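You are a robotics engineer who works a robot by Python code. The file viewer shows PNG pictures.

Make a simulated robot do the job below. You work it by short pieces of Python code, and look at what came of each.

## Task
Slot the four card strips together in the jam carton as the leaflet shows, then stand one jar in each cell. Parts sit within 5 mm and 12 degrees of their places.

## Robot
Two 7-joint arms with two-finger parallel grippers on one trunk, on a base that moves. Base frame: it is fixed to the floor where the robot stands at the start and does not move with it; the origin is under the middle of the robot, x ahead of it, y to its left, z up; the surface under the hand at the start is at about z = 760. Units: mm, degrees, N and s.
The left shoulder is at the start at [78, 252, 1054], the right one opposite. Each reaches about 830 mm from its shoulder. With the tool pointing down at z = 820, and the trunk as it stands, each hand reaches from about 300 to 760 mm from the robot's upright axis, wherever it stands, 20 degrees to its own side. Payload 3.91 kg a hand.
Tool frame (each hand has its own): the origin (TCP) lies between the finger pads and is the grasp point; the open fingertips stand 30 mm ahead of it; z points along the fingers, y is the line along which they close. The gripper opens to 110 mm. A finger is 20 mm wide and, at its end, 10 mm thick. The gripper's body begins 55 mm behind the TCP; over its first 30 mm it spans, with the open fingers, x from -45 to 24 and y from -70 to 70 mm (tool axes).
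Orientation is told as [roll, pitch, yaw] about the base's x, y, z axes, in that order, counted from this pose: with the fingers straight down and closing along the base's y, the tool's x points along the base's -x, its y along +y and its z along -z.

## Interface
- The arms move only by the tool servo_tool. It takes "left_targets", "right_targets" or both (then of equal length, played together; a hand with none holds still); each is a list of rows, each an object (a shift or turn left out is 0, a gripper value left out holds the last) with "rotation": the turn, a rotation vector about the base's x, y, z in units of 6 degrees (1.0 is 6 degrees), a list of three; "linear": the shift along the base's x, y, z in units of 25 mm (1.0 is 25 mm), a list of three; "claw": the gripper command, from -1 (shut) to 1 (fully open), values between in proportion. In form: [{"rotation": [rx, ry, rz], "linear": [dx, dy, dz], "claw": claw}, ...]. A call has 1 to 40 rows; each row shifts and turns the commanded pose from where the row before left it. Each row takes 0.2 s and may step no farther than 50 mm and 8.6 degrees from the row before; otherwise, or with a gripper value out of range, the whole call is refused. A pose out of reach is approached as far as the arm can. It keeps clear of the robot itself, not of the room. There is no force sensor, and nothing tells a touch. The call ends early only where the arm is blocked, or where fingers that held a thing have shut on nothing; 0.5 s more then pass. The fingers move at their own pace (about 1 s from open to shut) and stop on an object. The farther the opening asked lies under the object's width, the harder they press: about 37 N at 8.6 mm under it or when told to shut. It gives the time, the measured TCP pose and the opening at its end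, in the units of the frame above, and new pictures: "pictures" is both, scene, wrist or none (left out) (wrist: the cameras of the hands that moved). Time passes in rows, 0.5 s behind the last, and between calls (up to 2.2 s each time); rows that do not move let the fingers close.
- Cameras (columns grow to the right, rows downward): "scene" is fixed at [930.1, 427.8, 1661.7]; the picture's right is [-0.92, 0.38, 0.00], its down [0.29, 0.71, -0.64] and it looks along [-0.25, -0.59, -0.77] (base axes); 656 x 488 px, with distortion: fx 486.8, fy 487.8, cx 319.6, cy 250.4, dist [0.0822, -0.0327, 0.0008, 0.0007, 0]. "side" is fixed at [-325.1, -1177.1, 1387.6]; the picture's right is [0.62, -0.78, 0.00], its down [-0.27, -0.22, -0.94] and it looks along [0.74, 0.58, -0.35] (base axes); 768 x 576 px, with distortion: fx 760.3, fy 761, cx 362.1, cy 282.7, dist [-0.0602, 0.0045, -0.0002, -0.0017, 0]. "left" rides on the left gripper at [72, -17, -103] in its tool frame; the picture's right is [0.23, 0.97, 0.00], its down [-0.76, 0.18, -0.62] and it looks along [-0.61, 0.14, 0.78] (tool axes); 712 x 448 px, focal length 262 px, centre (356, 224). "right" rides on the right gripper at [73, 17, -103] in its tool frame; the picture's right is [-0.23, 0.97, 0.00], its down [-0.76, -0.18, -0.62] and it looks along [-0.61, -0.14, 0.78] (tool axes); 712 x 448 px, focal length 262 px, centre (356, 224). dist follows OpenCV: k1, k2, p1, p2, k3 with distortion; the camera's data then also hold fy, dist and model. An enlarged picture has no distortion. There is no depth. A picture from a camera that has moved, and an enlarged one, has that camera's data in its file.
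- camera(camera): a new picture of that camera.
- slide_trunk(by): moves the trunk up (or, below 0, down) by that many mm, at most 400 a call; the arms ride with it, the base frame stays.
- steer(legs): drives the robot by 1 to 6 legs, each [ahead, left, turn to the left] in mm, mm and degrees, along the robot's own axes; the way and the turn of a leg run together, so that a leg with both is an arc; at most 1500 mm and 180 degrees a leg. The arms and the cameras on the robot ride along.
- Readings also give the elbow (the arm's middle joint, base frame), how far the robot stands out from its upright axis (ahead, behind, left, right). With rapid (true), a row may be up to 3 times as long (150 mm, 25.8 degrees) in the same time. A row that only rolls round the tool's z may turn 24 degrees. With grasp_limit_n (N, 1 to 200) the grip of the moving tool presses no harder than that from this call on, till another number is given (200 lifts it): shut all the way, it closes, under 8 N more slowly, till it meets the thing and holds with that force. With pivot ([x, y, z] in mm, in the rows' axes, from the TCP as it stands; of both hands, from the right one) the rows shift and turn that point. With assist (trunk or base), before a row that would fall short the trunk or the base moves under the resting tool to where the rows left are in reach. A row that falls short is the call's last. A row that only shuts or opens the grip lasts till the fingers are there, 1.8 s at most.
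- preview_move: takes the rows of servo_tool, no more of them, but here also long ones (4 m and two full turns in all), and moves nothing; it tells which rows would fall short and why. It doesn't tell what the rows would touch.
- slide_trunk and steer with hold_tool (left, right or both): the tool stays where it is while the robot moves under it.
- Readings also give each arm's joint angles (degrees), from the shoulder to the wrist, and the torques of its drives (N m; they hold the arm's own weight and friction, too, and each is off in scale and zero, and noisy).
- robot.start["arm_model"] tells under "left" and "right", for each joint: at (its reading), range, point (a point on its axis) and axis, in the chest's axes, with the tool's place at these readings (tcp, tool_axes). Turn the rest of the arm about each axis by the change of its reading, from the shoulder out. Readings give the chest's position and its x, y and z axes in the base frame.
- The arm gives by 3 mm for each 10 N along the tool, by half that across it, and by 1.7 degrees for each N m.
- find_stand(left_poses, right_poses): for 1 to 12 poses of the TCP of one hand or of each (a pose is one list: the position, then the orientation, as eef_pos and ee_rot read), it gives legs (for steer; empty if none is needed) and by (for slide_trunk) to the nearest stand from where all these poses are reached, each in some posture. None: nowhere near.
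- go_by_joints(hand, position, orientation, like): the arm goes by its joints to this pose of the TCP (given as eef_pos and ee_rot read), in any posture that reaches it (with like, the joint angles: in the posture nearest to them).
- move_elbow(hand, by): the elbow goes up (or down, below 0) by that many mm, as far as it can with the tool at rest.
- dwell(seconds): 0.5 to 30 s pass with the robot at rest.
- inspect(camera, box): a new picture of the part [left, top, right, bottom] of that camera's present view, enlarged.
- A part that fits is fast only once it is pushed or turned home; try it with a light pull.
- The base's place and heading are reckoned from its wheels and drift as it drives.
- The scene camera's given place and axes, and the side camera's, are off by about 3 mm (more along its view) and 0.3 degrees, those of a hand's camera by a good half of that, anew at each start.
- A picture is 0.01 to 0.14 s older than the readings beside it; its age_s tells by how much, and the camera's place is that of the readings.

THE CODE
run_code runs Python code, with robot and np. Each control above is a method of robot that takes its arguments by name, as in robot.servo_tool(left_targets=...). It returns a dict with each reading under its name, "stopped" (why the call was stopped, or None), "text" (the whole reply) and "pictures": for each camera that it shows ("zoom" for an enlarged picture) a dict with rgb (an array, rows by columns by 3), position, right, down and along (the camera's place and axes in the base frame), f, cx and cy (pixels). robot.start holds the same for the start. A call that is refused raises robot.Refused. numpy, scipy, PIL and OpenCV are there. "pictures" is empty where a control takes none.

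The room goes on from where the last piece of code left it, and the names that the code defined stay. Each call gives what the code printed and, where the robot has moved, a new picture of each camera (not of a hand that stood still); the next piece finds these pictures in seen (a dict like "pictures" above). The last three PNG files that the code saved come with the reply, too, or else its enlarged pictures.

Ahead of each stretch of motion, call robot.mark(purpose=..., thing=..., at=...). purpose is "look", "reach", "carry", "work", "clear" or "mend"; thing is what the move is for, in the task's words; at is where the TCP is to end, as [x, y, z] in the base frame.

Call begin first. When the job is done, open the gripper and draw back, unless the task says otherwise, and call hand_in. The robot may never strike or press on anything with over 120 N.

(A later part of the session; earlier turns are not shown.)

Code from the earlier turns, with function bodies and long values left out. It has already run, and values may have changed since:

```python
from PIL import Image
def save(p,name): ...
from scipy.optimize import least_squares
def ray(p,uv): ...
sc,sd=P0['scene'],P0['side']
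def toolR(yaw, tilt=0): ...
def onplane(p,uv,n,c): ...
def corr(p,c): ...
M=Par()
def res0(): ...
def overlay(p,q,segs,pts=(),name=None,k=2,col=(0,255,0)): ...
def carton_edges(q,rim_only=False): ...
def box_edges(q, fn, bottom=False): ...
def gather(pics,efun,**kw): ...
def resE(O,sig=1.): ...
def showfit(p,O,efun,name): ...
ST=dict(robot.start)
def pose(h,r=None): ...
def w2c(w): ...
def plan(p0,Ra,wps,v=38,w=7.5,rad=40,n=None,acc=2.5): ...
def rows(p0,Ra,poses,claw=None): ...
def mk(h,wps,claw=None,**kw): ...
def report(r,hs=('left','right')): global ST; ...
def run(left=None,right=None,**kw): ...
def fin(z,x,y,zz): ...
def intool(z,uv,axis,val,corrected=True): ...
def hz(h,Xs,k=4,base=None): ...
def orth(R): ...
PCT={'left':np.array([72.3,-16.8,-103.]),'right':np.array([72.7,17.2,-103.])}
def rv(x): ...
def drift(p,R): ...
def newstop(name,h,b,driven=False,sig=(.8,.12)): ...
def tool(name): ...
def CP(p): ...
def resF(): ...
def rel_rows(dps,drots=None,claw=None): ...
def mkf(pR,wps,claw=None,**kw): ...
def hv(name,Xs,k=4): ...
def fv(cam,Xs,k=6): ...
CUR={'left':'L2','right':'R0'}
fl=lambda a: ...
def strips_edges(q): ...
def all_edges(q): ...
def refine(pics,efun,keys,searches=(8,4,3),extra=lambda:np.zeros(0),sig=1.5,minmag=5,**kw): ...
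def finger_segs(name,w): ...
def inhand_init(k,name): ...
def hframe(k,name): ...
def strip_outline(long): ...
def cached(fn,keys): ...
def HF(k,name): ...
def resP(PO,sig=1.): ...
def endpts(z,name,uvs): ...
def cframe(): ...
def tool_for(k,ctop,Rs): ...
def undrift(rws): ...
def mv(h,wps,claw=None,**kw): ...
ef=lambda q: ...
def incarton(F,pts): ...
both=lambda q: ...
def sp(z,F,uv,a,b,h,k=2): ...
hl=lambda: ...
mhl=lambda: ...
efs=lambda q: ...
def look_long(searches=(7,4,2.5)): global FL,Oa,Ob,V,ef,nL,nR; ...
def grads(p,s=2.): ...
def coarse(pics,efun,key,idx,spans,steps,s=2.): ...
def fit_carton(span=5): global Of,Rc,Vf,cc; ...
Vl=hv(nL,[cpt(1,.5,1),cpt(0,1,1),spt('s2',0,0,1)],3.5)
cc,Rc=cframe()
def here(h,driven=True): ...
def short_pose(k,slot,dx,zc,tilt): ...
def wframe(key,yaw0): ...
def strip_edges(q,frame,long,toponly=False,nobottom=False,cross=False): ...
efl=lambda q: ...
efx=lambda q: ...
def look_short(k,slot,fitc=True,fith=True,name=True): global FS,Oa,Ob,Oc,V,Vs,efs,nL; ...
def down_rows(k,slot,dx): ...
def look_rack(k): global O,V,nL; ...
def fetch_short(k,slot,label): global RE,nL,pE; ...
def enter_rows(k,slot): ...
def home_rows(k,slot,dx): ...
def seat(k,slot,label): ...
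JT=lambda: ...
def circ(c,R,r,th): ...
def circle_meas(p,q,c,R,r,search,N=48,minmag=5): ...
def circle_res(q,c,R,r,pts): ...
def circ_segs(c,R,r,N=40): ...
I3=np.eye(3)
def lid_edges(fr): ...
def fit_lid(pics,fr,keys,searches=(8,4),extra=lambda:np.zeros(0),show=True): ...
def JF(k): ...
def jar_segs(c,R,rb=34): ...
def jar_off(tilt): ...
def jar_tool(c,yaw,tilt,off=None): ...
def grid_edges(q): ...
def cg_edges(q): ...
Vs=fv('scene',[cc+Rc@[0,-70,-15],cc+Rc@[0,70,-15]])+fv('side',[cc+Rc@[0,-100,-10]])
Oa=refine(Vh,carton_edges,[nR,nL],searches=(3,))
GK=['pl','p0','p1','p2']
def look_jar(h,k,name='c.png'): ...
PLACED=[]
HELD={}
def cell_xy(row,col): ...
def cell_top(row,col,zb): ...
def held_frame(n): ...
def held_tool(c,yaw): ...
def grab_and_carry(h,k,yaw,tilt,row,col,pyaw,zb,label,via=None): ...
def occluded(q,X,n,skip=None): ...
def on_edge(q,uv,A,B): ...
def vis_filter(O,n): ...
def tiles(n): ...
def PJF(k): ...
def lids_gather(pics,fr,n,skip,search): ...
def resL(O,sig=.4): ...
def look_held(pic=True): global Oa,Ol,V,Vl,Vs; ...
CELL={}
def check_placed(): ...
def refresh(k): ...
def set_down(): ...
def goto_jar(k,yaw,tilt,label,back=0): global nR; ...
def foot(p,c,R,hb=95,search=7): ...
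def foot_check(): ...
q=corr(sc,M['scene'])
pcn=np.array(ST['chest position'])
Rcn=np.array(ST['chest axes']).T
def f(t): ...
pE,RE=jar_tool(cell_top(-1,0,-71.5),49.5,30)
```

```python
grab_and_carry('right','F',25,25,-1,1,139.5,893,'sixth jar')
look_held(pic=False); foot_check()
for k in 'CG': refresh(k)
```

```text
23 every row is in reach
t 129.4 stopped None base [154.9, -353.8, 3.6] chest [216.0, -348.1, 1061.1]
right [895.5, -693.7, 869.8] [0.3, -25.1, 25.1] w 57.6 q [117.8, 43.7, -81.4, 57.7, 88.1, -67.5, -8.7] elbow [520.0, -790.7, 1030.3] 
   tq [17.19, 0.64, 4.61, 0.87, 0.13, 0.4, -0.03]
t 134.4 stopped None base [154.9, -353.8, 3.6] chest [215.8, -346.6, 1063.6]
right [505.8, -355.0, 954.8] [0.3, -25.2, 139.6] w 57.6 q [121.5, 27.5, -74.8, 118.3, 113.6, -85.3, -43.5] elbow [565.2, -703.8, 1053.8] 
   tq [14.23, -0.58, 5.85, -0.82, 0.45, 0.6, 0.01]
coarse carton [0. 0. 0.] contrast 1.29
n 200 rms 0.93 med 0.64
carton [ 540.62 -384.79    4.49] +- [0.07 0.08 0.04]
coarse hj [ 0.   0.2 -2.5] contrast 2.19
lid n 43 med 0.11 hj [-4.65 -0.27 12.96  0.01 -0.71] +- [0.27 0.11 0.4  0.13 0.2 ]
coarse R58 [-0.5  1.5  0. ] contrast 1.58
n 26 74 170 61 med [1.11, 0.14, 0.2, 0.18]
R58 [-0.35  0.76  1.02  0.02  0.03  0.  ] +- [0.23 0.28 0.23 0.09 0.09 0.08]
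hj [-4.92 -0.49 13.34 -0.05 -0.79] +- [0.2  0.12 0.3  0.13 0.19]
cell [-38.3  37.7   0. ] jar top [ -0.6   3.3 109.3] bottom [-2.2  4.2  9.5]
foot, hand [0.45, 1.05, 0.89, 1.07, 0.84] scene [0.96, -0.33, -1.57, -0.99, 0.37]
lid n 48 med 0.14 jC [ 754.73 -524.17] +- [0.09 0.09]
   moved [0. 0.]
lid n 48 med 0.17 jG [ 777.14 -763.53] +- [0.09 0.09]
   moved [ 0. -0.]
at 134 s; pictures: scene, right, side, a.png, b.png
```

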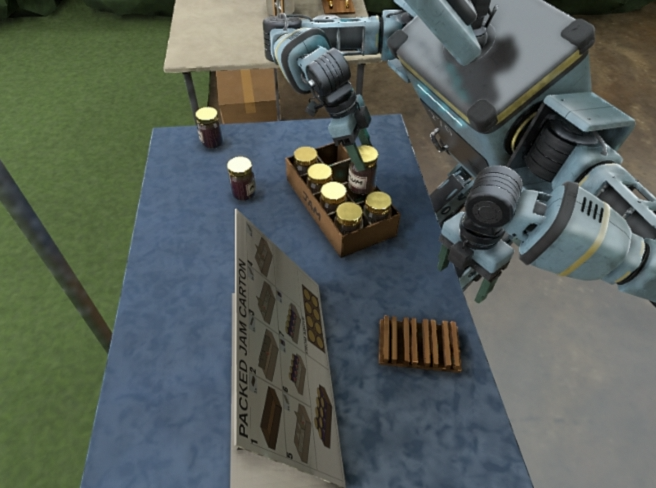

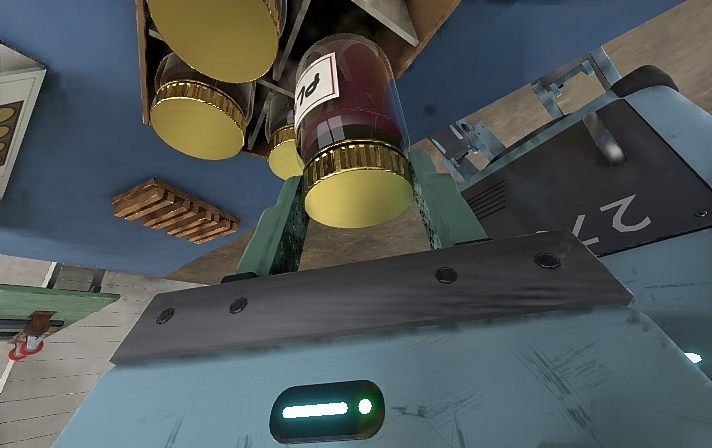

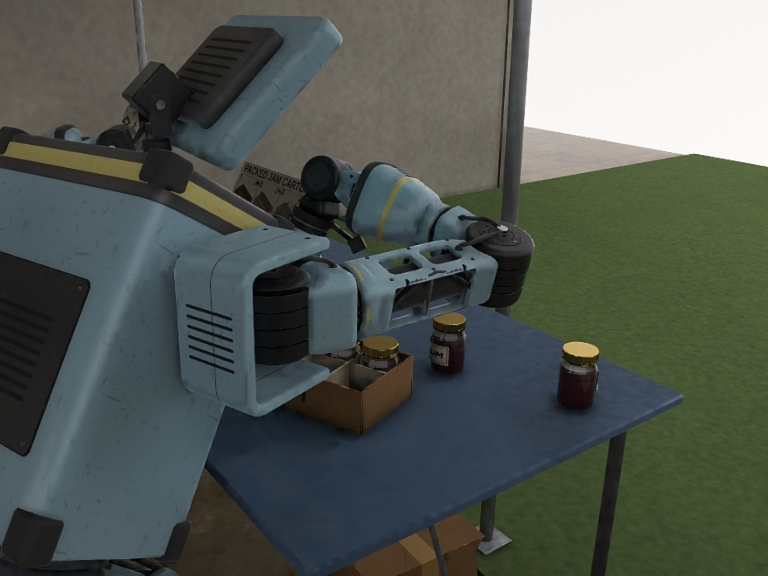

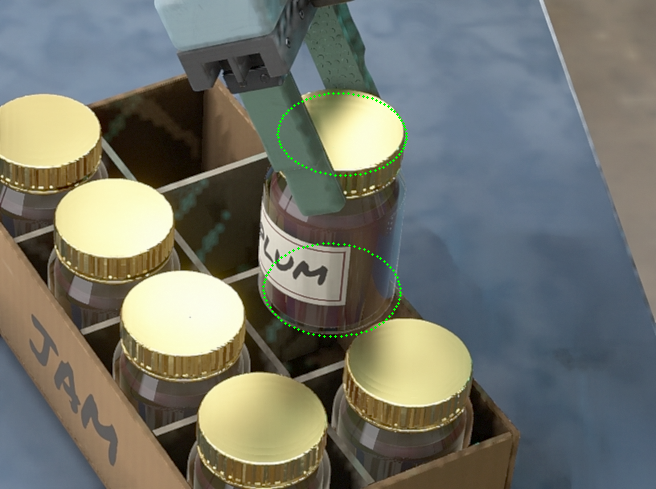

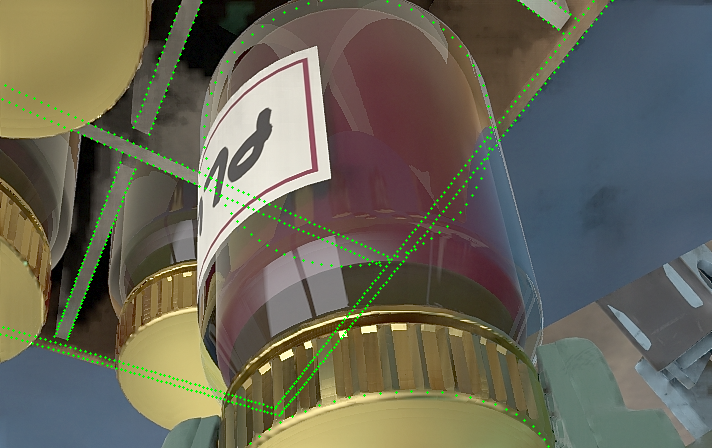

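```python
def refit_held():
    n=CUR[HELD['h']]; HFm=held_frame(n); c,R=HFm(); zf=hv(n,[c-[0,0,85]],3)
    pr=M.pr['hj'][0]; d=(M['hj'][:3]-(PCT['right']+M['Tright'][:3])); d/=np.linalg.norm(d)
    M.v['hj'][3:]=0; M.add('dep',0.); base=M['hj'].copy()
    def fr():
        p,R=tool(n); return p+R@(base[:3]+d*M['dep'][0]),R@HELD['Rj']
    coarse(Vs,lid_edges(fr),'dep',(0,),(5,),(.25,),s=1.2); M.v['hj'][:3]=base[:3]+d*M['dep'][0]
    Og=vis_filter(gather(V+Vs,grid_edges,search=3,minmag=5,trim=3),n)
    for s in(4,3):
        Oh=lids_gather(Vl+Vs,HFm,n,'held',s); Fo=[]
        for p,hb,se in((zf[0],94.7,2*s),(Vs[0],95.5,s)):
            c,R=HFm(); q=CP(p); cb=c-hb*R[:,2]; pts=circle_meas(p,q,cb,R,32.8,se,N=72,minmag=2); v=(q['position']-cb)*[1,1,0]; v/=np.linalg.norm(v)
            pts=np.array([u for u in pts if (onplane(q,u,R[:,2],R[:,2]@cb)-cb)@v>9]); Fo.append((p,hb,pts))
        def rf():
            c,R=HFm(); return np.concatenate([circle_res(CP(p),c-hb*R[:,2],R,32.8,pts) for p,hb,pts in Fo if len(pts)])
        M.fit([n,'hj'],lambda:np.r_[resE(Oa,2.5),resE(Og,1.5),resL(Ol,1.),resL(Oh,.7),rf()/.6])
    c,R=HFm(); cx=np.r_[cell_xy(HELD['row'],HELD['col']),0]; M.show([n,'hj'])
    print('jar top',Rc.T@(c-cc)-cx,'bottom',Rc.T@(c-M['jh'][0]*R[:,2]-cc)-cx); foot_check()
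refit_held()
```

```text
coarse dep [-2.5] contrast 1.85
R58 [-0.39  0.6   1.24  0.02  0.   -0.03] +- [0.19 0.17 0.16 0.08 0.08 0.06]
hj [-3.81 -0.03 11.68  0.16 -0.33] +- [0.14 0.13 0.17 0.11 0.11]
jar top [  0.2   1.6 110.5] bottom [-0.5  2.2 10.8]
foot, hand [-0.34, -0.36, -0.27, -0.32, -0.29] scene [0.02, 0.26, 0.67, 1.0, -0.35]
at 134 s; pictures: a.png, b.png
```

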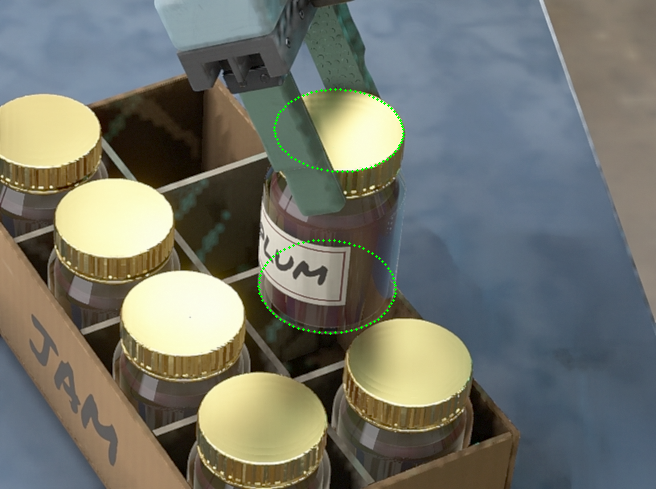

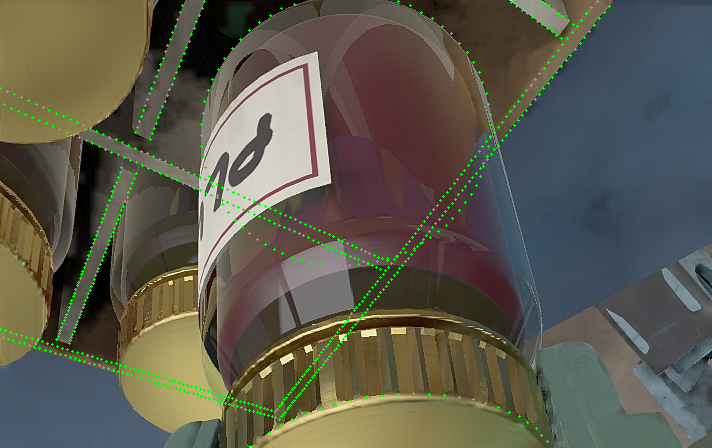

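```python
set_down()
goto_jar('C',130,0,'seventh jar')
```

```text
t 135.3 stopped None base [154.9, -353.8, 3.6] chest [215.9, -346.6, 1063.6]
right [509.0, -355.4, 936.4] [0.4, -25.2, 139.6] w 57.6 q [119.3, 28.2, -76.1, 118.9, 111.2, -84.4, -44.3] elbow [559.5, -710.6, 1042.9] 
   tq [14.47, -0.62, 5.92, -0.86, 0.53, 0.5, -0.02]
depth -8.49574132091584 dtorque 0.2400000000000002
t 137.0 stopped None base [154.9, -353.8, 3.6] chest [215.2, -348.2, 1061.8]
right [509.8, -357.7, 872.3] [0.4, -25.1, 139.5] w 57.6 q [113.8, 29.1, -81.5, 119.8, 103.4, -80.2, -46.7] elbow [555.1, -715.0, 1007.7] 
   tq [13.78, -0.45, 5.13, 0.21, 0.3, 0.44, -0.01]
depth -71.91113428606911 dtorque -0.6900000000000013
t 137.5 stopped None base [154.9, -353.8, 3.6] chest [215.3, -348.1, 1061.8]
right [508.1, -357.3, 871.3] [0.3, -25.1, 140.0] w 79.7 q [113.7, 29.0, -81.6, 119.6, 103.4, -80.3, -47.3] elbow [560.4, -717.0, 1006.2] 
   tq [12.84, 0.21, 5.06, 0.78, 0.25, 0.3, -0.03]
11 every row is in reach
t 140.1 stopped None base [154.9, -353.8, 3.6] chest [216.0, -347.0, 1061.2]
right [757.0, -523.0, 916.8] [0.0, 0.1, 130.8] w 87.3 q [125.7, 34.8, -84.7, 83.5, 91.5, -97.1, -78.5] elbow [547.2, -742.4, 1068.5] 
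   tq [16.24, -0.32, 5.04, 0.02, -0.14, 0.05, 0.02]
coarse carton [0. 0. 0.] contrast 1.3
n 209 rms 0.84 med 0.57
carton [ 540.67 -384.63    4.49] +- [0.07 0.08 0.04]
coarse jH [0. 0.] contrast 2.23
lid n 48 med 0.2 jH [ 570.77 -267.99] +- [0.09 0.09]
   H off cell middle [1.2 0.2]
coarse jE [0. 0.] contrast 2.02
lid n 48 med 0.11 jE [ 588.7  -495.01] +- [0.09 0.09]
   E off cell middle [1.1 0.1]
coarse jD [0. 0.] contrast 2.06
lid n 48 med 0.21 jD [ 580.64 -419.97] +- [0.1  0.09]
   D off cell middle [-1.  -0.3]
coarse jB [0. 0.] contrast 2.16
lid n 48 med 0.19 jB [ 576.47 -344.99] +- [0.1  0.09]
   B off cell middle [ 0.8 -1.1]
coarse jA [0. 0.] contrast 2.2
lid n 48 med 0.24 jA [ 492.94 -274.68] +- [0.1  0.09]
   A off cell middle [-0.7 -0.4]
coarse jF [ 1.5 -1. ] contrast 2.19
lid n 48 med 0.2 jF [ 500.81 -350.91] +- [0.1  0.09]
   F off cell middle [ 1.2 -1. ]
coarse R61 [-0.5 -1.   1. ] contrast 4.18
lid n 48 med 0.06 R61 [-0.27 -1.19  1.26 -0.02  0.    0.  ] +- [0.17 0.18 0.33 0.12 0.12 0.12]
tool [ 755.6 -523.7  918.4] [  0.1  -0.  130.5]
at 140 s; pictures: scene, right, side, c.png
```

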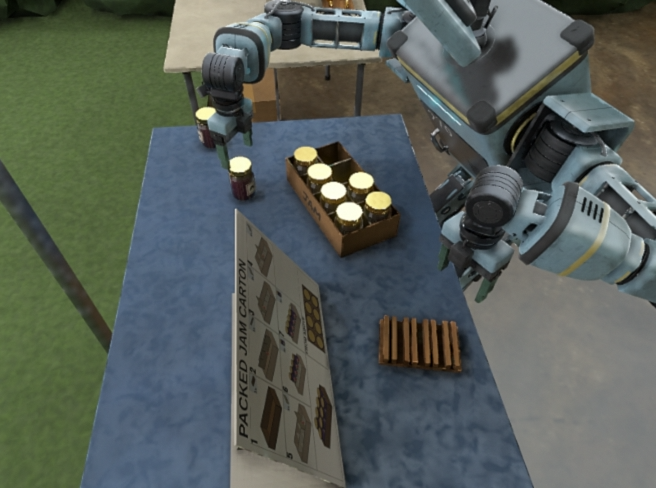

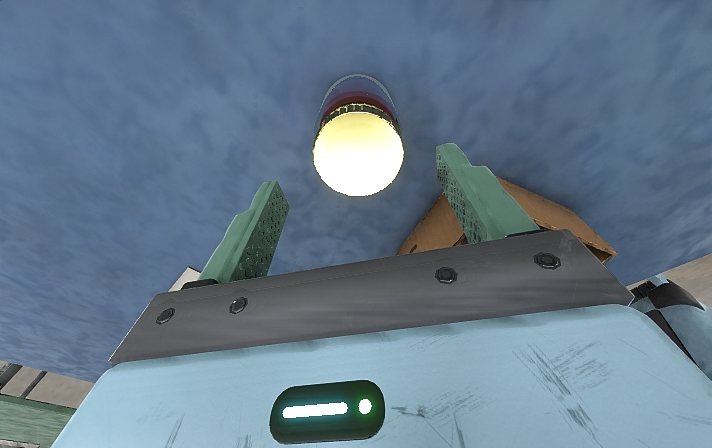

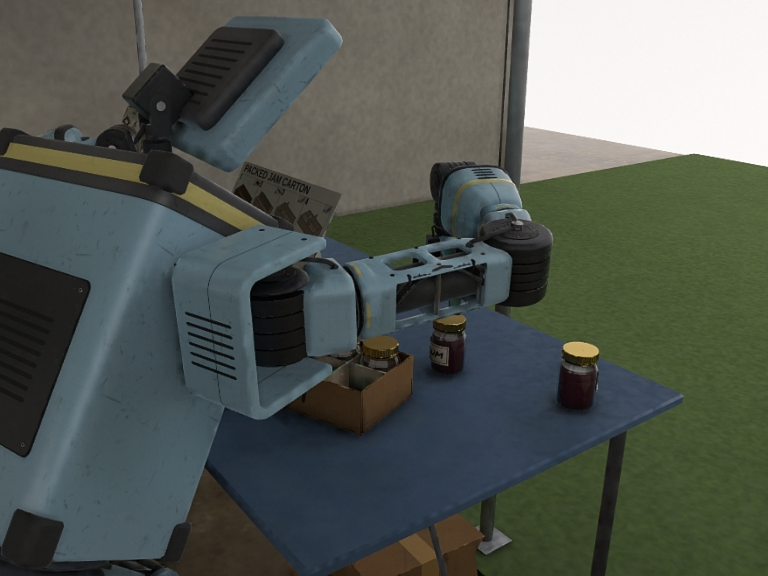

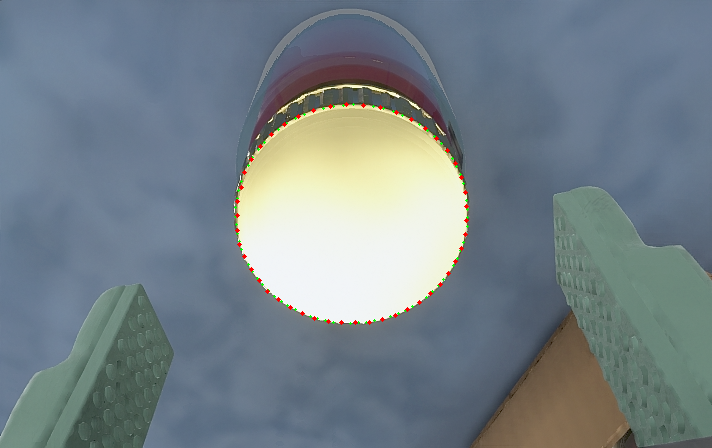

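```python
grab_and_carry('right','C',130.3,0,-1,2,139.5,893,'seventh jar')
look_held(pic=False); refit_held(); refresh('G')
```

```text
16 every row is in reach
t 142.4 stopped None base [154.9, -353.8, 3.6] chest [216.0, -346.9, 1061.2]
right [755.5, -523.2, 866.9] [0.0, 0.1, 130.4] w 57.5 q [120.9, 35.6, -85.7, 85.0, 88.0, -93.0, -77.6] elbow [546.4, -747.3, 1042.5] 
   tq [16.86, 0.06, 4.96, -0.28, -0.1, -0.3, 0.01]
t 146.1 stopped None base [154.9, -353.8, 3.6] chest [215.4, -347.2, 1063.0]
right [505.0, -427.2, 953.7] [-0.3, 0.1, 139.7] w 57.5 q [134.7, 32.3, -82.7, 130.9, 106.2, -93.5, -36.5] elbow [547.2, -730.0, 1116.4] 
   tq [12.63, 0.53, 5.05, -3.12, -0.1, -0.02, -0.07]
coarse carton [0. 0. 0.] contrast 1.29
n 197 rms 0.89 med 0.55
carton [ 540.62 -384.74    4.48] +- [0.07 0.08 0.04]
coarse hj [ 1.5  0.  -2.5] contrast 2.51
lid n 48 med 0.07 hj [ 0.66 -0.28  9.58  0.03 -0.72] +- [0.19 0.1  0.33 0.14 0.39]
coarse R62 [-0.8  0.   1. ] contrast 1.67
n 62 78 241 66 med [0.58, 0.05, 0.21, 0.16]
R62 [-0.86 -0.49  1.6  -0.04 -0.03  0.09] +- [0.17 0.17 0.19 0.07 0.08 0.04]
hj [ 1.1  -0.09  8.83  0.02 -0.29] +- [0.14 0.11 0.21 0.14 0.31]
cell [-38.2 -38.8   0. ] jar top [ -0.2  -1.1 110.6] bottom [-0.  -0.6 10.8]
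coarse dep [0.] contrast 1.73
R62 [-0.86 -0.53  1.33  0.02 -0.04  0.08] +- [0.18 0.14 0.17 0.06 0.08 0.04]
hj [ 1.02 -0.16  9.12  0.15 -0.05] +- [0.15 0.13 0.17 0.1  0.12]
jar top [ -0.2  -1.  110. ] bottom [ 0.4 -0.6 10.2]
foot, hand [0.27, -0.13, -0.22, -0.28, -0.09] scene [-0.11, 0.3, 0.98, 1.46, -0.12]
lid n 48 med 0.16 jG [ 777.15 -763.54] +- [0.09 0.09]
   moved [ 0. -0.]
at 146 s; pictures: scene, right, side, a.png, b.png
```

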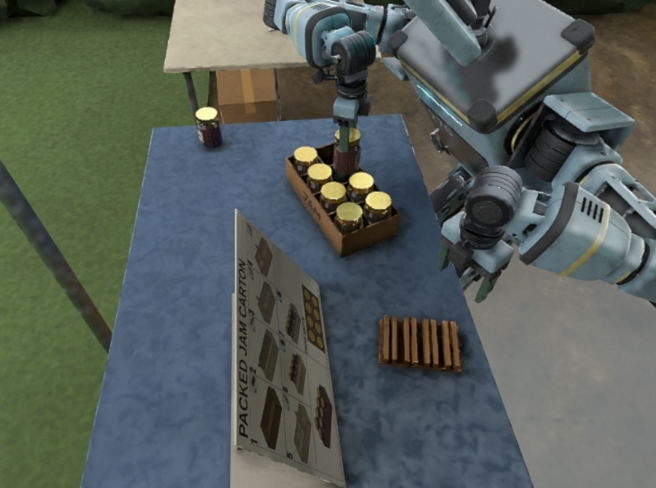

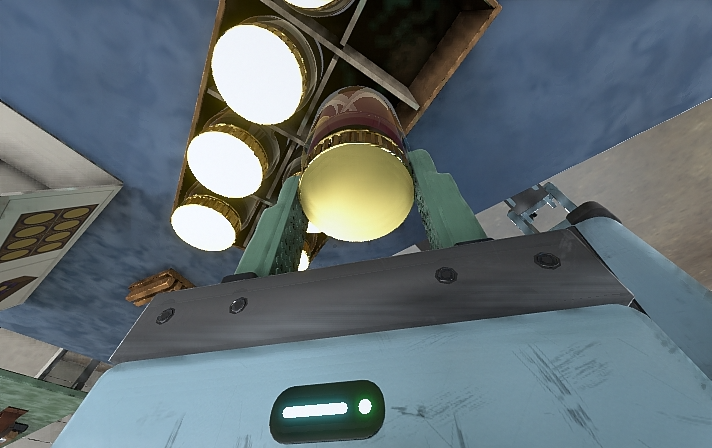

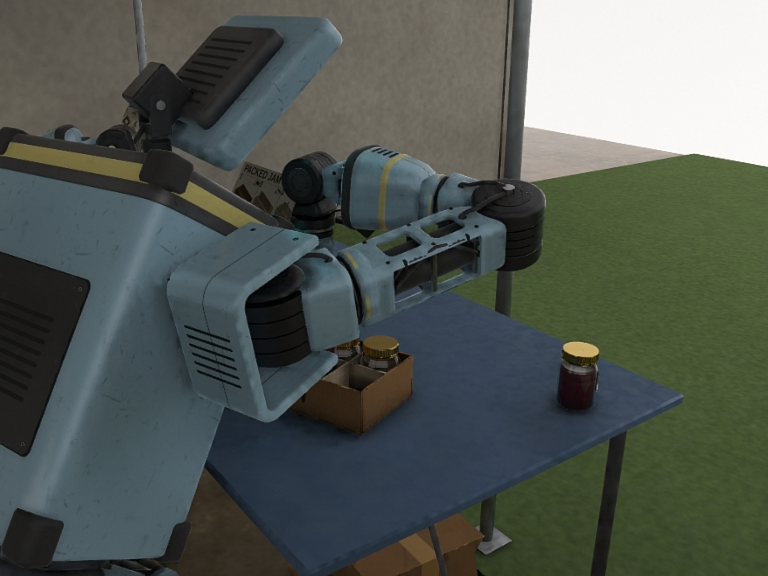

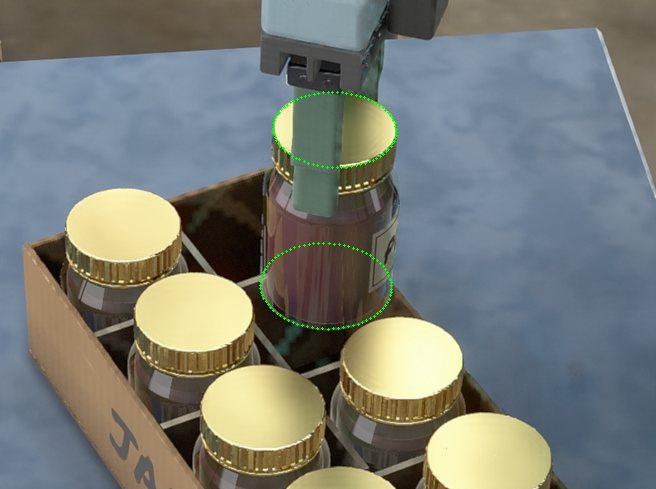

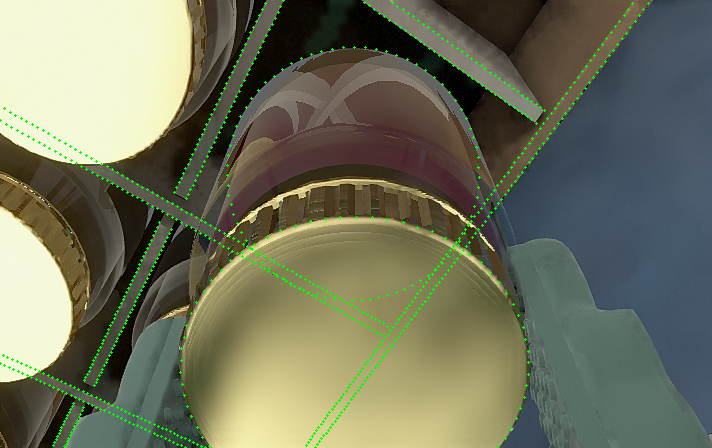

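```python
set_down()
goto_jar('G',120,0,'eighth jar')
```

```text
t 147.1 stopped None base [154.9, -353.8, 3.6] chest [215.4, -347.4, 1063.0]
right [503.6, -426.4, 934.2] [-0.3, 0.1, 139.7] w 57.5 q [133.1, 32.2, -85.0, 132.0, 103.1, -91.8, -35.8] elbow [549.0, -731.4, 1106.0] 
   tq [13.07, -0.52, 5.43, -2.71, 0.01, -0.12, 0.02]
depth -11.636901516603984 dtorque 0.4399999999999995
t 148.5 stopped None base [154.9, -353.8, 3.6] chest [215.3, -347.3, 1063.1]
right [505.1, -426.7, 871.4] [-0.3, 0.1, 139.7] w 57.5 q [126.9, 32.2, -91.9, 133.5, 92.3, -87.8, -34.9] elbow [550.3, -732.7, 1070.5] 
   tq [12.78, -0.55, 4.7, -0.19, -0.06, -0.06, 0.02]
depth -73.10662142134174 dtorque -0.2900000000000009
t 149.1 stopped None base [154.9, -353.8, 3.6] chest [215.3, -347.3, 1063.2]
right [505.7, -426.0, 871.0] [-0.3, 0.2, 139.7] w 80.3 q [126.8, 32.1, -92.0, 133.5, 92.1, -87.8, -34.9] elbow [551.4, -728.6, 1070.6] 
   tq [11.71, 0.22, 4.45, -0.37, -0.06, -0.02, -0.01]
14 every row is in reach
t 152.4 stopped None base [154.9, -353.8, 3.6] chest [216.0, -346.2, 1059.8]
right [778.2, -764.8, 916.6] [0.4, -0.2, 120.5] w 88.3 q [129.8, 54.1, -90.8, 69.7, 92.2, -96.1, -101.3] elbow [480.5, -837.2, 1073.2] 
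   tq [14.62, -1.22, 4.92, -0.11, -0.15, 0.06, 0.01]
coarse carton [0. 0. 0.] contrast 1.3
n 207 rms 0.87 med 0.56
carton [ 540.61 -384.73    4.49] +- [0.07 0.08 0.04]
coarse jH [0. 0.] contrast 2.24
lid n 48 med 0.2 jH [ 570.77 -267.99] +- [0.09 0.09]
   H off cell middle [1.4 0.4]
coarse jE [0. 0.] contrast 2.03
lid n 48 med 0.1 jE [ 588.69 -495.02] +- [0.09 0.09]
   E off cell middle [1.1 0.2]
coarse jD [0. 0.] contrast 2.05
lid n 48 med 0.2 jD [ 580.66 -419.98] +- [0.09 0.09]
   D off cell middle [-0.9  0.2]
coarse jB [0. 0.] contrast 2.17
lid n 48 med 0.17 jB [ 576.49 -345.  ] +- [0.09 0.09]
   B off cell middle [ 0.9 -0.5]
coarse jA [0. 0.] contrast 2.18
lid n 48 med 0.24 jA [ 492.95 -274.7 ] +- [0.1  0.09]
   A off cell middle [-0.4 -0.2]
coarse jF [ 0.  -0.5] contrast 2.11
lid n 48 med 0.22 jF [ 500.83 -351.08] +- [0.1  0.09]
   F off cell middle [ 1.3 -0.6]
coarse jC [0.5 0.5] contrast 2.06
lid n 48 med 0.2 jC [ 506.02 -425.96] +- [0.1  0.09]
   C off cell middle [0.5 0.4]
coarse R65 [-1. -1.  1.] contrast 4.21
lid n 48 med 0.04 R65 [-0.72 -1.55  2.13 -0.01  0.01 -0.  ] +- [0.16 0.19 0.32 0.12 0.12 0.12]
tool [ 775.7 -766.1  918.4] [  0.2  -0.2 120.1]
at 152 s; pictures: scene, right, side, c.png
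```

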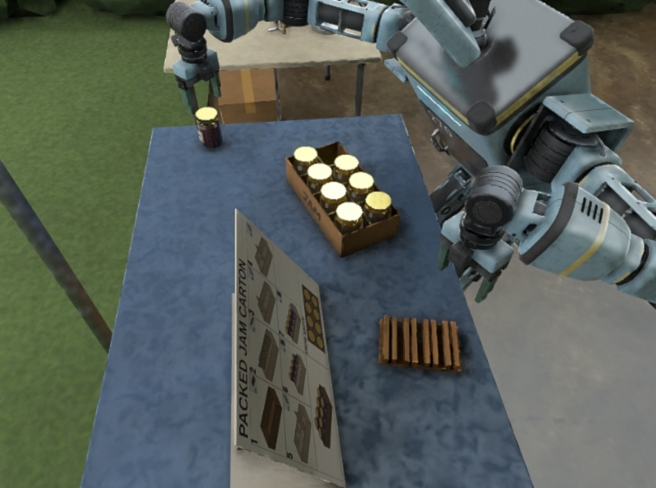

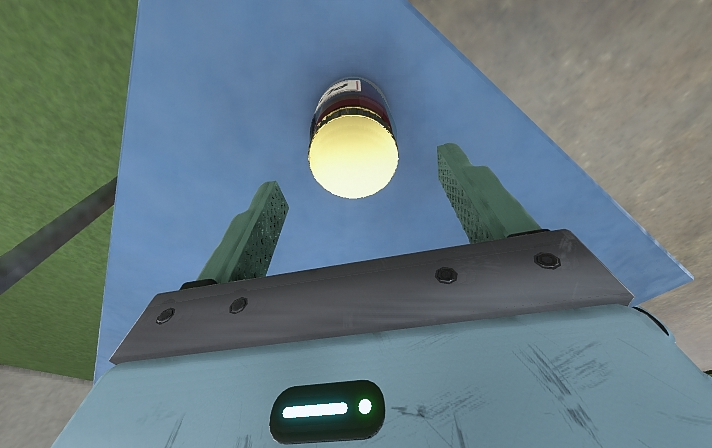

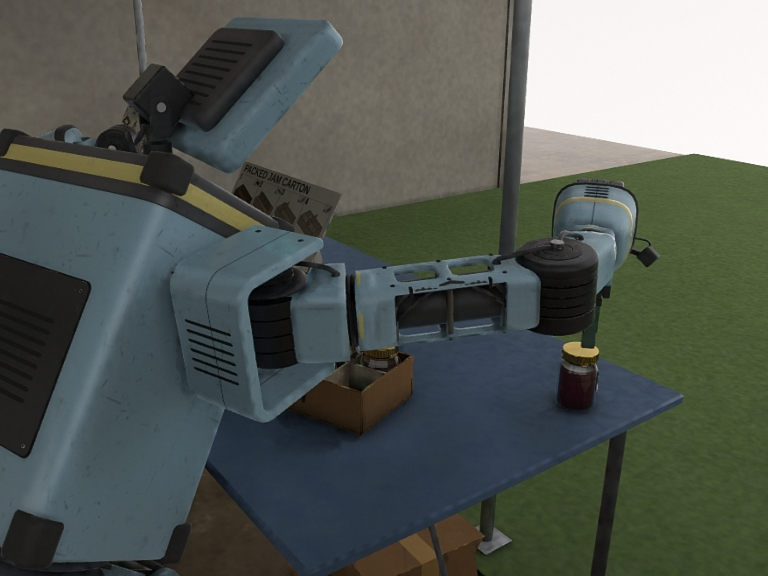

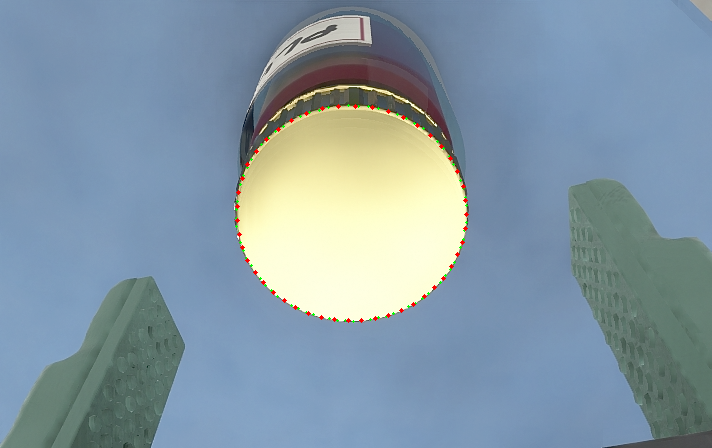

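```python
grab_and_carry('right','G',120,0,-1,3,139.5,890,'eighth jar')
look_held(pic=False); refit_held()
```

```text
18 every row is in reach
t 154.6 stopped None base [154.9, -353.8, 3.6] chest [215.9, -346.1, 1059.8]
right [780.3, -761.9, 868.0] [-0.2, -0.1, 120.4] w 57.8 q [124.3, 54.4, -90.6, 70.5, 90.7, -90.6, -100.8] elbow [480.0, -835.7, 1054.5] 
   tq [15.02, -0.31, 4.95, -0.11, -0.04, 0.04, -0.02]
t 158.6 stopped None base [154.9, -353.8, 3.6] chest [215.9, -347.0, 1063.0]
right [514.1, -501.0, 955.5] [0.0, 0.2, 139.9] w 57.8 q [136.6, 47.4, -84.3, 135.7, 107.7, -94.3, -47.0] elbow [499.5, -807.5, 1114.7] 
   tq [12.1, -0.58, 4.98, -2.93, 0.05, -0.06, -0.04]
coarse carton [ 0.   0.  -0.2] contrast 1.29
n 192 rms 0.93 med 0.58
carton [ 540.63 -384.62    4.4 ] +- [0.07 0.08 0.04]
coarse hj [ 0.  0. -2.] contrast 2.33
lid n 46 med 0.09 hj [-0.76 -0.16  9.65 -0.   -0.3 ] +- [0.21 0.1  0.34 0.14 0.38]
coarse R66 [-0.8 -1.5  2. ] contrast 1.64
n 62 45 283 63 med [0.78, 0.11, 0.2, 0.14]
R66 [-0.59 -1.51  2.37 -0.05  0.01  0.08] +- [0.18 0.14 0.25 0.06 0.08 0.05]
hj [-0.57 -0.17  9.39 -0.02 -0.14] +- [0.15 0.11 0.24 0.14 0.36]
cell [ -38.1 -114.3    0. ] jar top [  1.1   1.2 111. ] bottom [ 1.2  1.  11.3]
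coarse dep [0.] contrast 1.88
R66 [-0.63 -1.51  1.87  0.05 -0.02  0.08] +- [0.18 0.13 0.21 0.05 0.08 0.04]
hj [-0.52 -0.07  9.48 -0.05  0.03] +- [0.16 0.13 0.2  0.1  0.12]
jar top [  1.    1.1 110.4] bottom [ 1.4  0.9 10.7]
foot, hand [0.23, -0.03, -0.13, -0.29, 0.21] scene [-0.1, 0.22, 1.14, 0.76, -0.15]
at 159 s; pictures: scene, right, side, a.png, b.png
```

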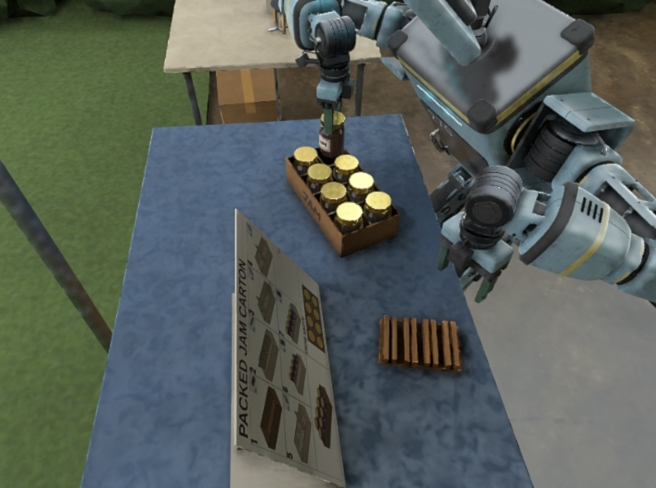

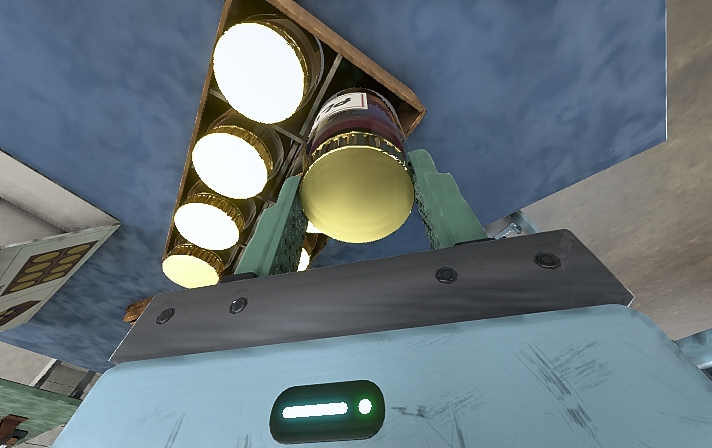

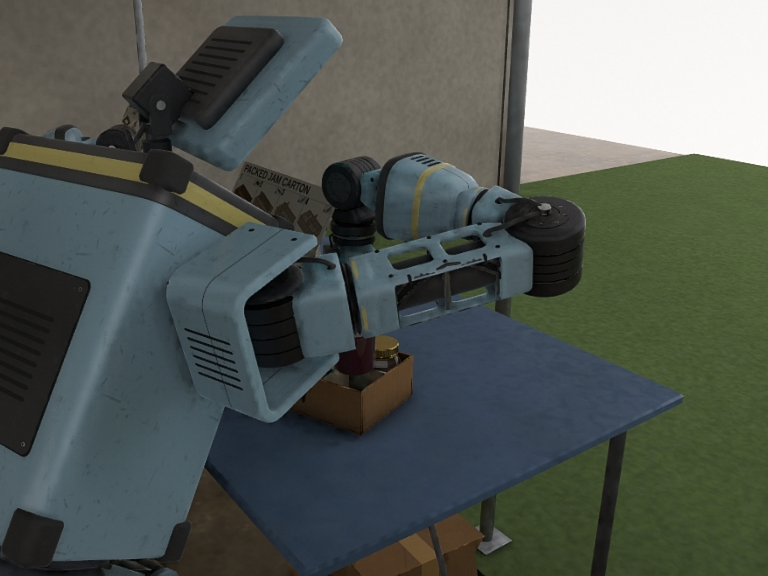

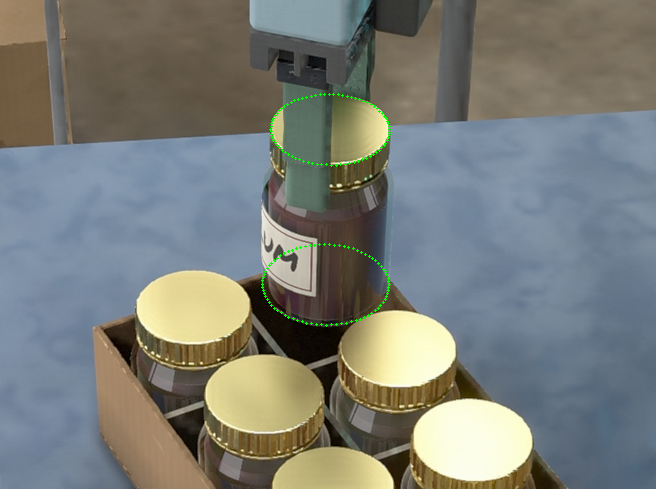

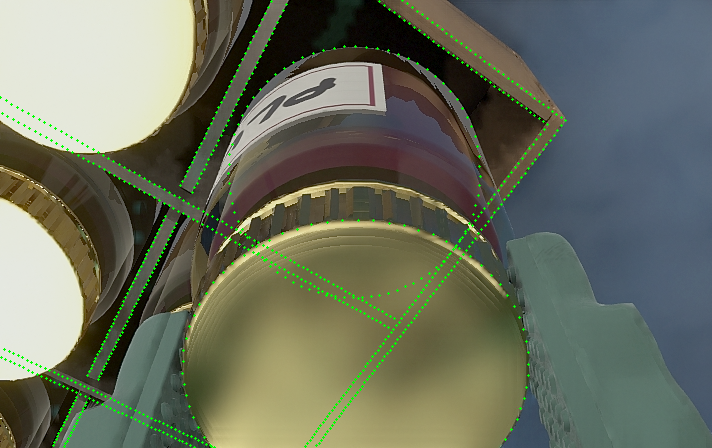

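```python
set_down()
p,R=tool(CUR['right'])
rr=mv('right',[(p+[0,0,70],None),([570,-590,1040],toolR(110,12))],v=40,rad=28); rr[3]['claw']=1.0
pv=robot.preview_move(right_targets=rr)['text']; print(pv); assert 'every row' in pv
robot.mark(purpose='clear',thing='packed jam carton',at=[570,-590,1040]); r=run(right=rr)
check_placed()
n=here('right'); V=hv(n,[cc+Rc@[x,y,10] for x in(-38,38) for y in(-110,0,110)],4); Vs=fv('scene',[cc+Rc@[0,-70,0],cc+Rc@[0,70,0]])+fv('side',[cc+Rc@[0,-100,0]])
ee=lambda q:cg_edges(q)+sum([lid_edges(PJF(k))(q) for k in PLACED],[])
coarse(V,ee,n,(0,1,2),(5,5,3),(.5,.5,1))
for k in GK: M.add(k,M[k],[.7,1.5,2,1,.5,1.5])
for s in(4,2.5):
    Oa=vis_filter(gather(V,carton_edges,search=s,minmag=5),n); Og=vis_filter(gather(V+Vs,grid_edges,search=s+1,minmag=4,trim=3,seg=15),n)
    Ol=sum([lids_gather(V,PJF(k),n,k,s) for k in PLACED],[])
    M.fit([n]+GK,lambda:np.r_[resE(Oa,2.5),resE(Og,1.5),resL(Ol,1.)])
M.show(GK)
for k in PLACED:
    M.add('tmp',np.r_[M['j'+k],JT()+4]); fr=lambda:(M['tmp'],I3); O=lids_gather(V+Vs[:2],fr,n,k,4); M.fit(['tmp'],lambda:resL(O))
    print(k,CELL[k],'off middle, lid over rim',Rc.T@(M['tmp']-cc)-np.r_[cell_xy(*CELL[k]),0])
save(fv('scene',[cc+[0,0,-10]],3.8)[0],'a.png'); save(hv(n,[cc+Rc@[0,-30,0]],2.2)[0],'b.png')
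now=robot.camera(camera='scene')['pictures']['scene']['rgb']; Image.fromarray(((now.astype(int)+sc['rgb'])//2).astype(np.uint8)).resize((1312,976)).save('c.png')
```

```text
t 159.6 stopped None base [154.9, -353.8, 3.6] chest [216.0, -347.1, 1063.0]
right [512.6, -503.1, 934.9] [0.0, 0.2, 139.9] w 57.8 q [134.2, 47.9, -85.7, 137.3, 104.3, -93.0, -46.4] elbow [501.1, -810.7, 1102.6] 
   tq [11.93, -0.54, 4.92, -2.44, 0.05, -0.06, -0.04]
depth -9.560804662299347 dtorque -0.16999999999999993
t 160.9 stopped None base [154.9, -353.8, 3.6] chest [215.7, -347.1, 1063.0]
right [511.1, -501.1, 872.0] [0.1, 0.1, 140.0] w 57.8 q [127.3, 48.0, -92.4, 139.1, 92.6, -88.4, -45.5] elbow [506.6, -811.3, 1066.7] 
   tq [10.56, -0.03, 4.28, -0.47, -0.32, 0.16, -0.05]
depth -72.34854437922934 dtorque -1.3699999999999992
t 161.5 stopped None base [154.9, -353.8, 3.6] chest [215.7, -347.0, 1062.9]
right [512.3, -500.9, 869.8] [0.0, 0.1, 140.0] w 79.8 q [127.2, 48.0, -92.4, 139.1, 92.3, -88.3, -45.5] elbow [506.6, -811.3, 1066.7] 
   tq [10.98, -0.67, 4.14, -0.43, -0.05, -0.09, 0.01]
every row is in reach
t 163.6 stopped None base [154.9, -353.8, 3.6] chest [215.7, -347.0, 1063.4]
right [573.2, -592.5, 1039.2] [0.0, -12.0, 110.3] w 109.7 q [140.7, 63.3, -78.9, 118.0, 119.8, -101.2, -45.3] elbow [427.1, -870.8, 1111.7] 
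   tq [10.3, -2.62, 4.51, -2.31, 0.01, 0.0, -0.07]
coarse carton [0. 0. 0.] contrast 1.29
n 187 rms 0.87 med 0.5
carton [ 540.62 -384.78    4.43] +- [0.07 0.08 0.04]
coarse jH [0. 0.] contrast 2.26
lid n 48 med 0.19 jH [ 570.76 -267.98] +- [0.09 0.09]
   H off cell middle [1.3 0.6]
coarse jE [0. 0.] contrast 2.08
lid n 48 med 0.11 jE [ 588.67 -495.  ] +- [0.09 0.09]
   E off cell middle [1.1 0.3]
coarse jD [0. 0.] contrast 2.1
lid n 48 med 0.16 jD [ 580.69 -419.96] +- [0.09 0.09]
   D off cell middle [-0.8 -0. ]
coarse jB [0. 0.] contrast 2.17
lid n 48 med 0.15 jB [ 576.49 -344.99] +- [0.09 0.09]
   B off cell middle [ 0.9 -0.6]
coarse jA [0. 0.] contrast 2.18
lid n 48 med 0.25 jA [ 492.95 -274.69] +- [0.1  0.09]
   A off cell middle [-0.5 -0. ]
coarse jF [0. 0.] contrast 2.11
lid n 48 med 0.25 jF [ 500.84 -351.08] +- [0.1 0.1]
   F off cell middle [ 1.3 -0.8]
coarse jC [0. 0.] contrast 2.08
lid n 48 med 0.19 jC [ 506.05 -425.96] +- [0.09 0.09]
   C off cell middle [0.6 0.1]
coarse jG [-1.   0.5] contrast 1.98
lid n 48 med 0.18 jG [ 510.37 -500.9 ] +- [0.09 0.09]
   G off cell middle [-1.1  0.9]
coarse R69 [-0.5  0.   0. ] contrast 1.65
pl [-0.04 -0.81 -1.39  0.15 -0.21  0.17] +- [0.07 1.5  0.2  0.09 0.5  0.04]
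p0 [-0.67 75.45 -1.28 -0.38 -0.14  0.14] +- [0.7  0.16 0.16 0.98 0.47 0.47]
p1 [-0.   -0.93 -1.32 -0.49  0.06  0.02] +- [0.7  0.14 0.15 0.97 0.45 0.47]
p2 [  0.   -76.17  -1.34   0.    -0.2    0.67] +- [0.7  0.13 0.15 0.94 0.15 0.17]
H (1, 0) off middle, lid over rim [ 1.2  0.5 28.1]
E (1, 3) off middle, lid over rim [ 1.1  0.1 28.1]
D (1, 2) off middle, lid over rim [-0.9  0.2 28.2]
B (1, 1) off middle, lid over rim [ 0.7 -0.4 28.2]
A (-1, 0) off middle, lid over rim [-1.  -0.  28.1]
F (-1, 1) off middle, lid over rim [ 1.  -0.3 28.2]
C (-1, 2) off middle, lid over rim [ 0.3  0.5 28.2]
G (-1, 3) off middle, lid over rim [-1.3  0.7 28. ]
at 164 s; pictures: scene, right, side, a.png, b.png, c.png
```

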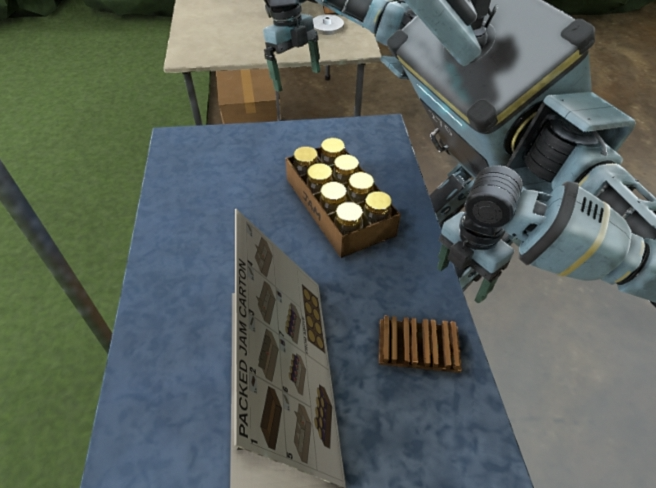

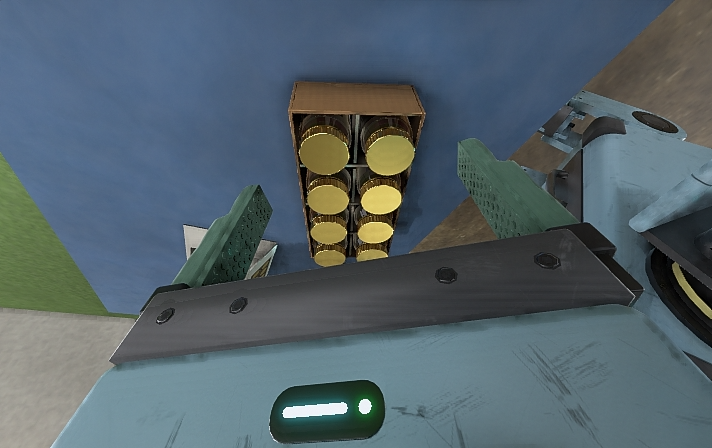

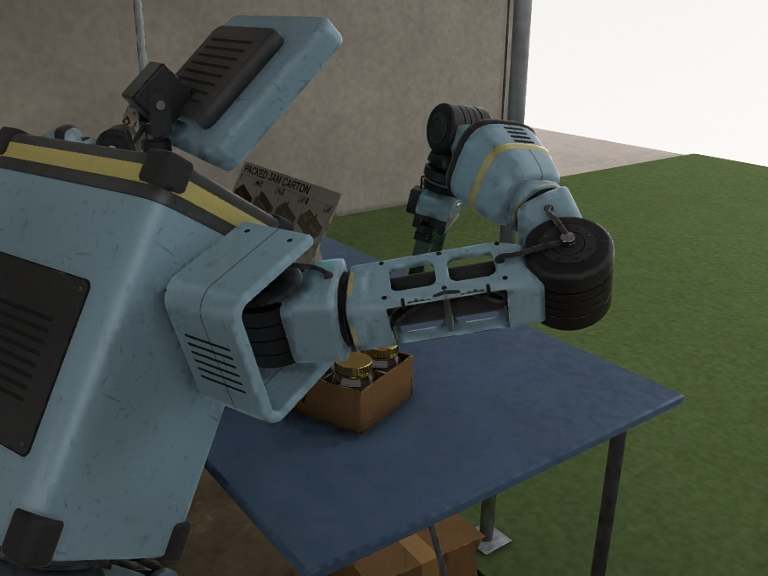

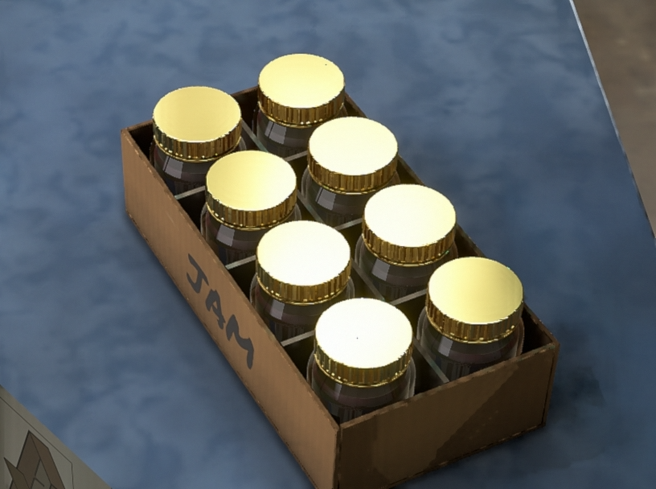

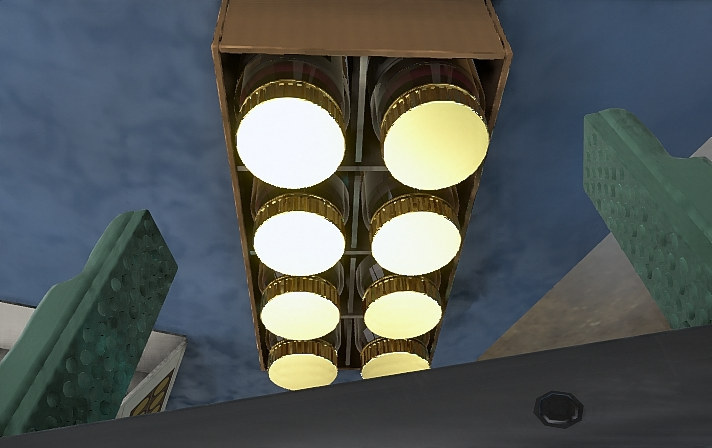

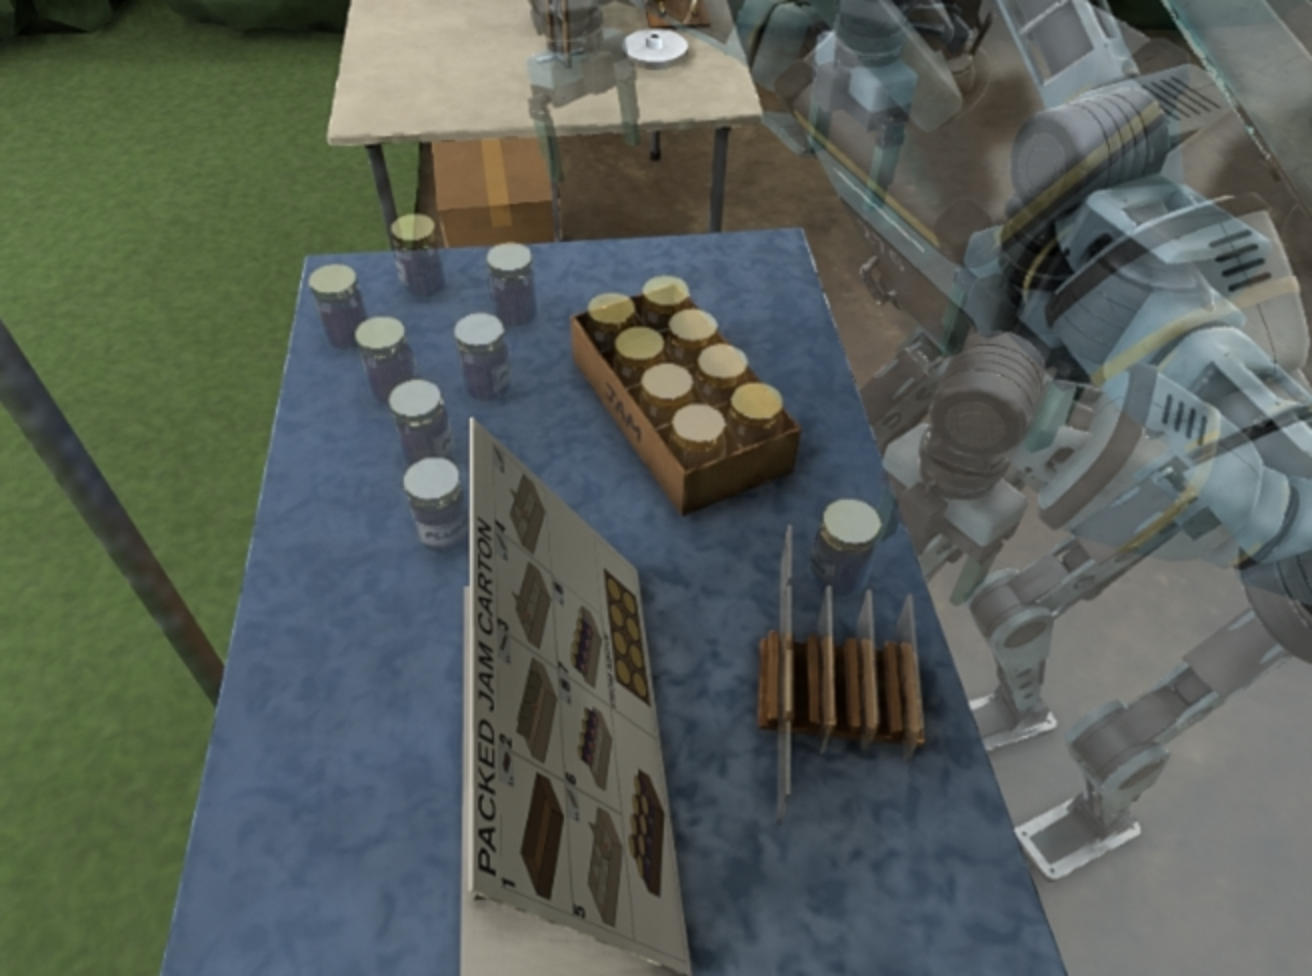

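Request:
hand_in()

```text
Handed in.
```

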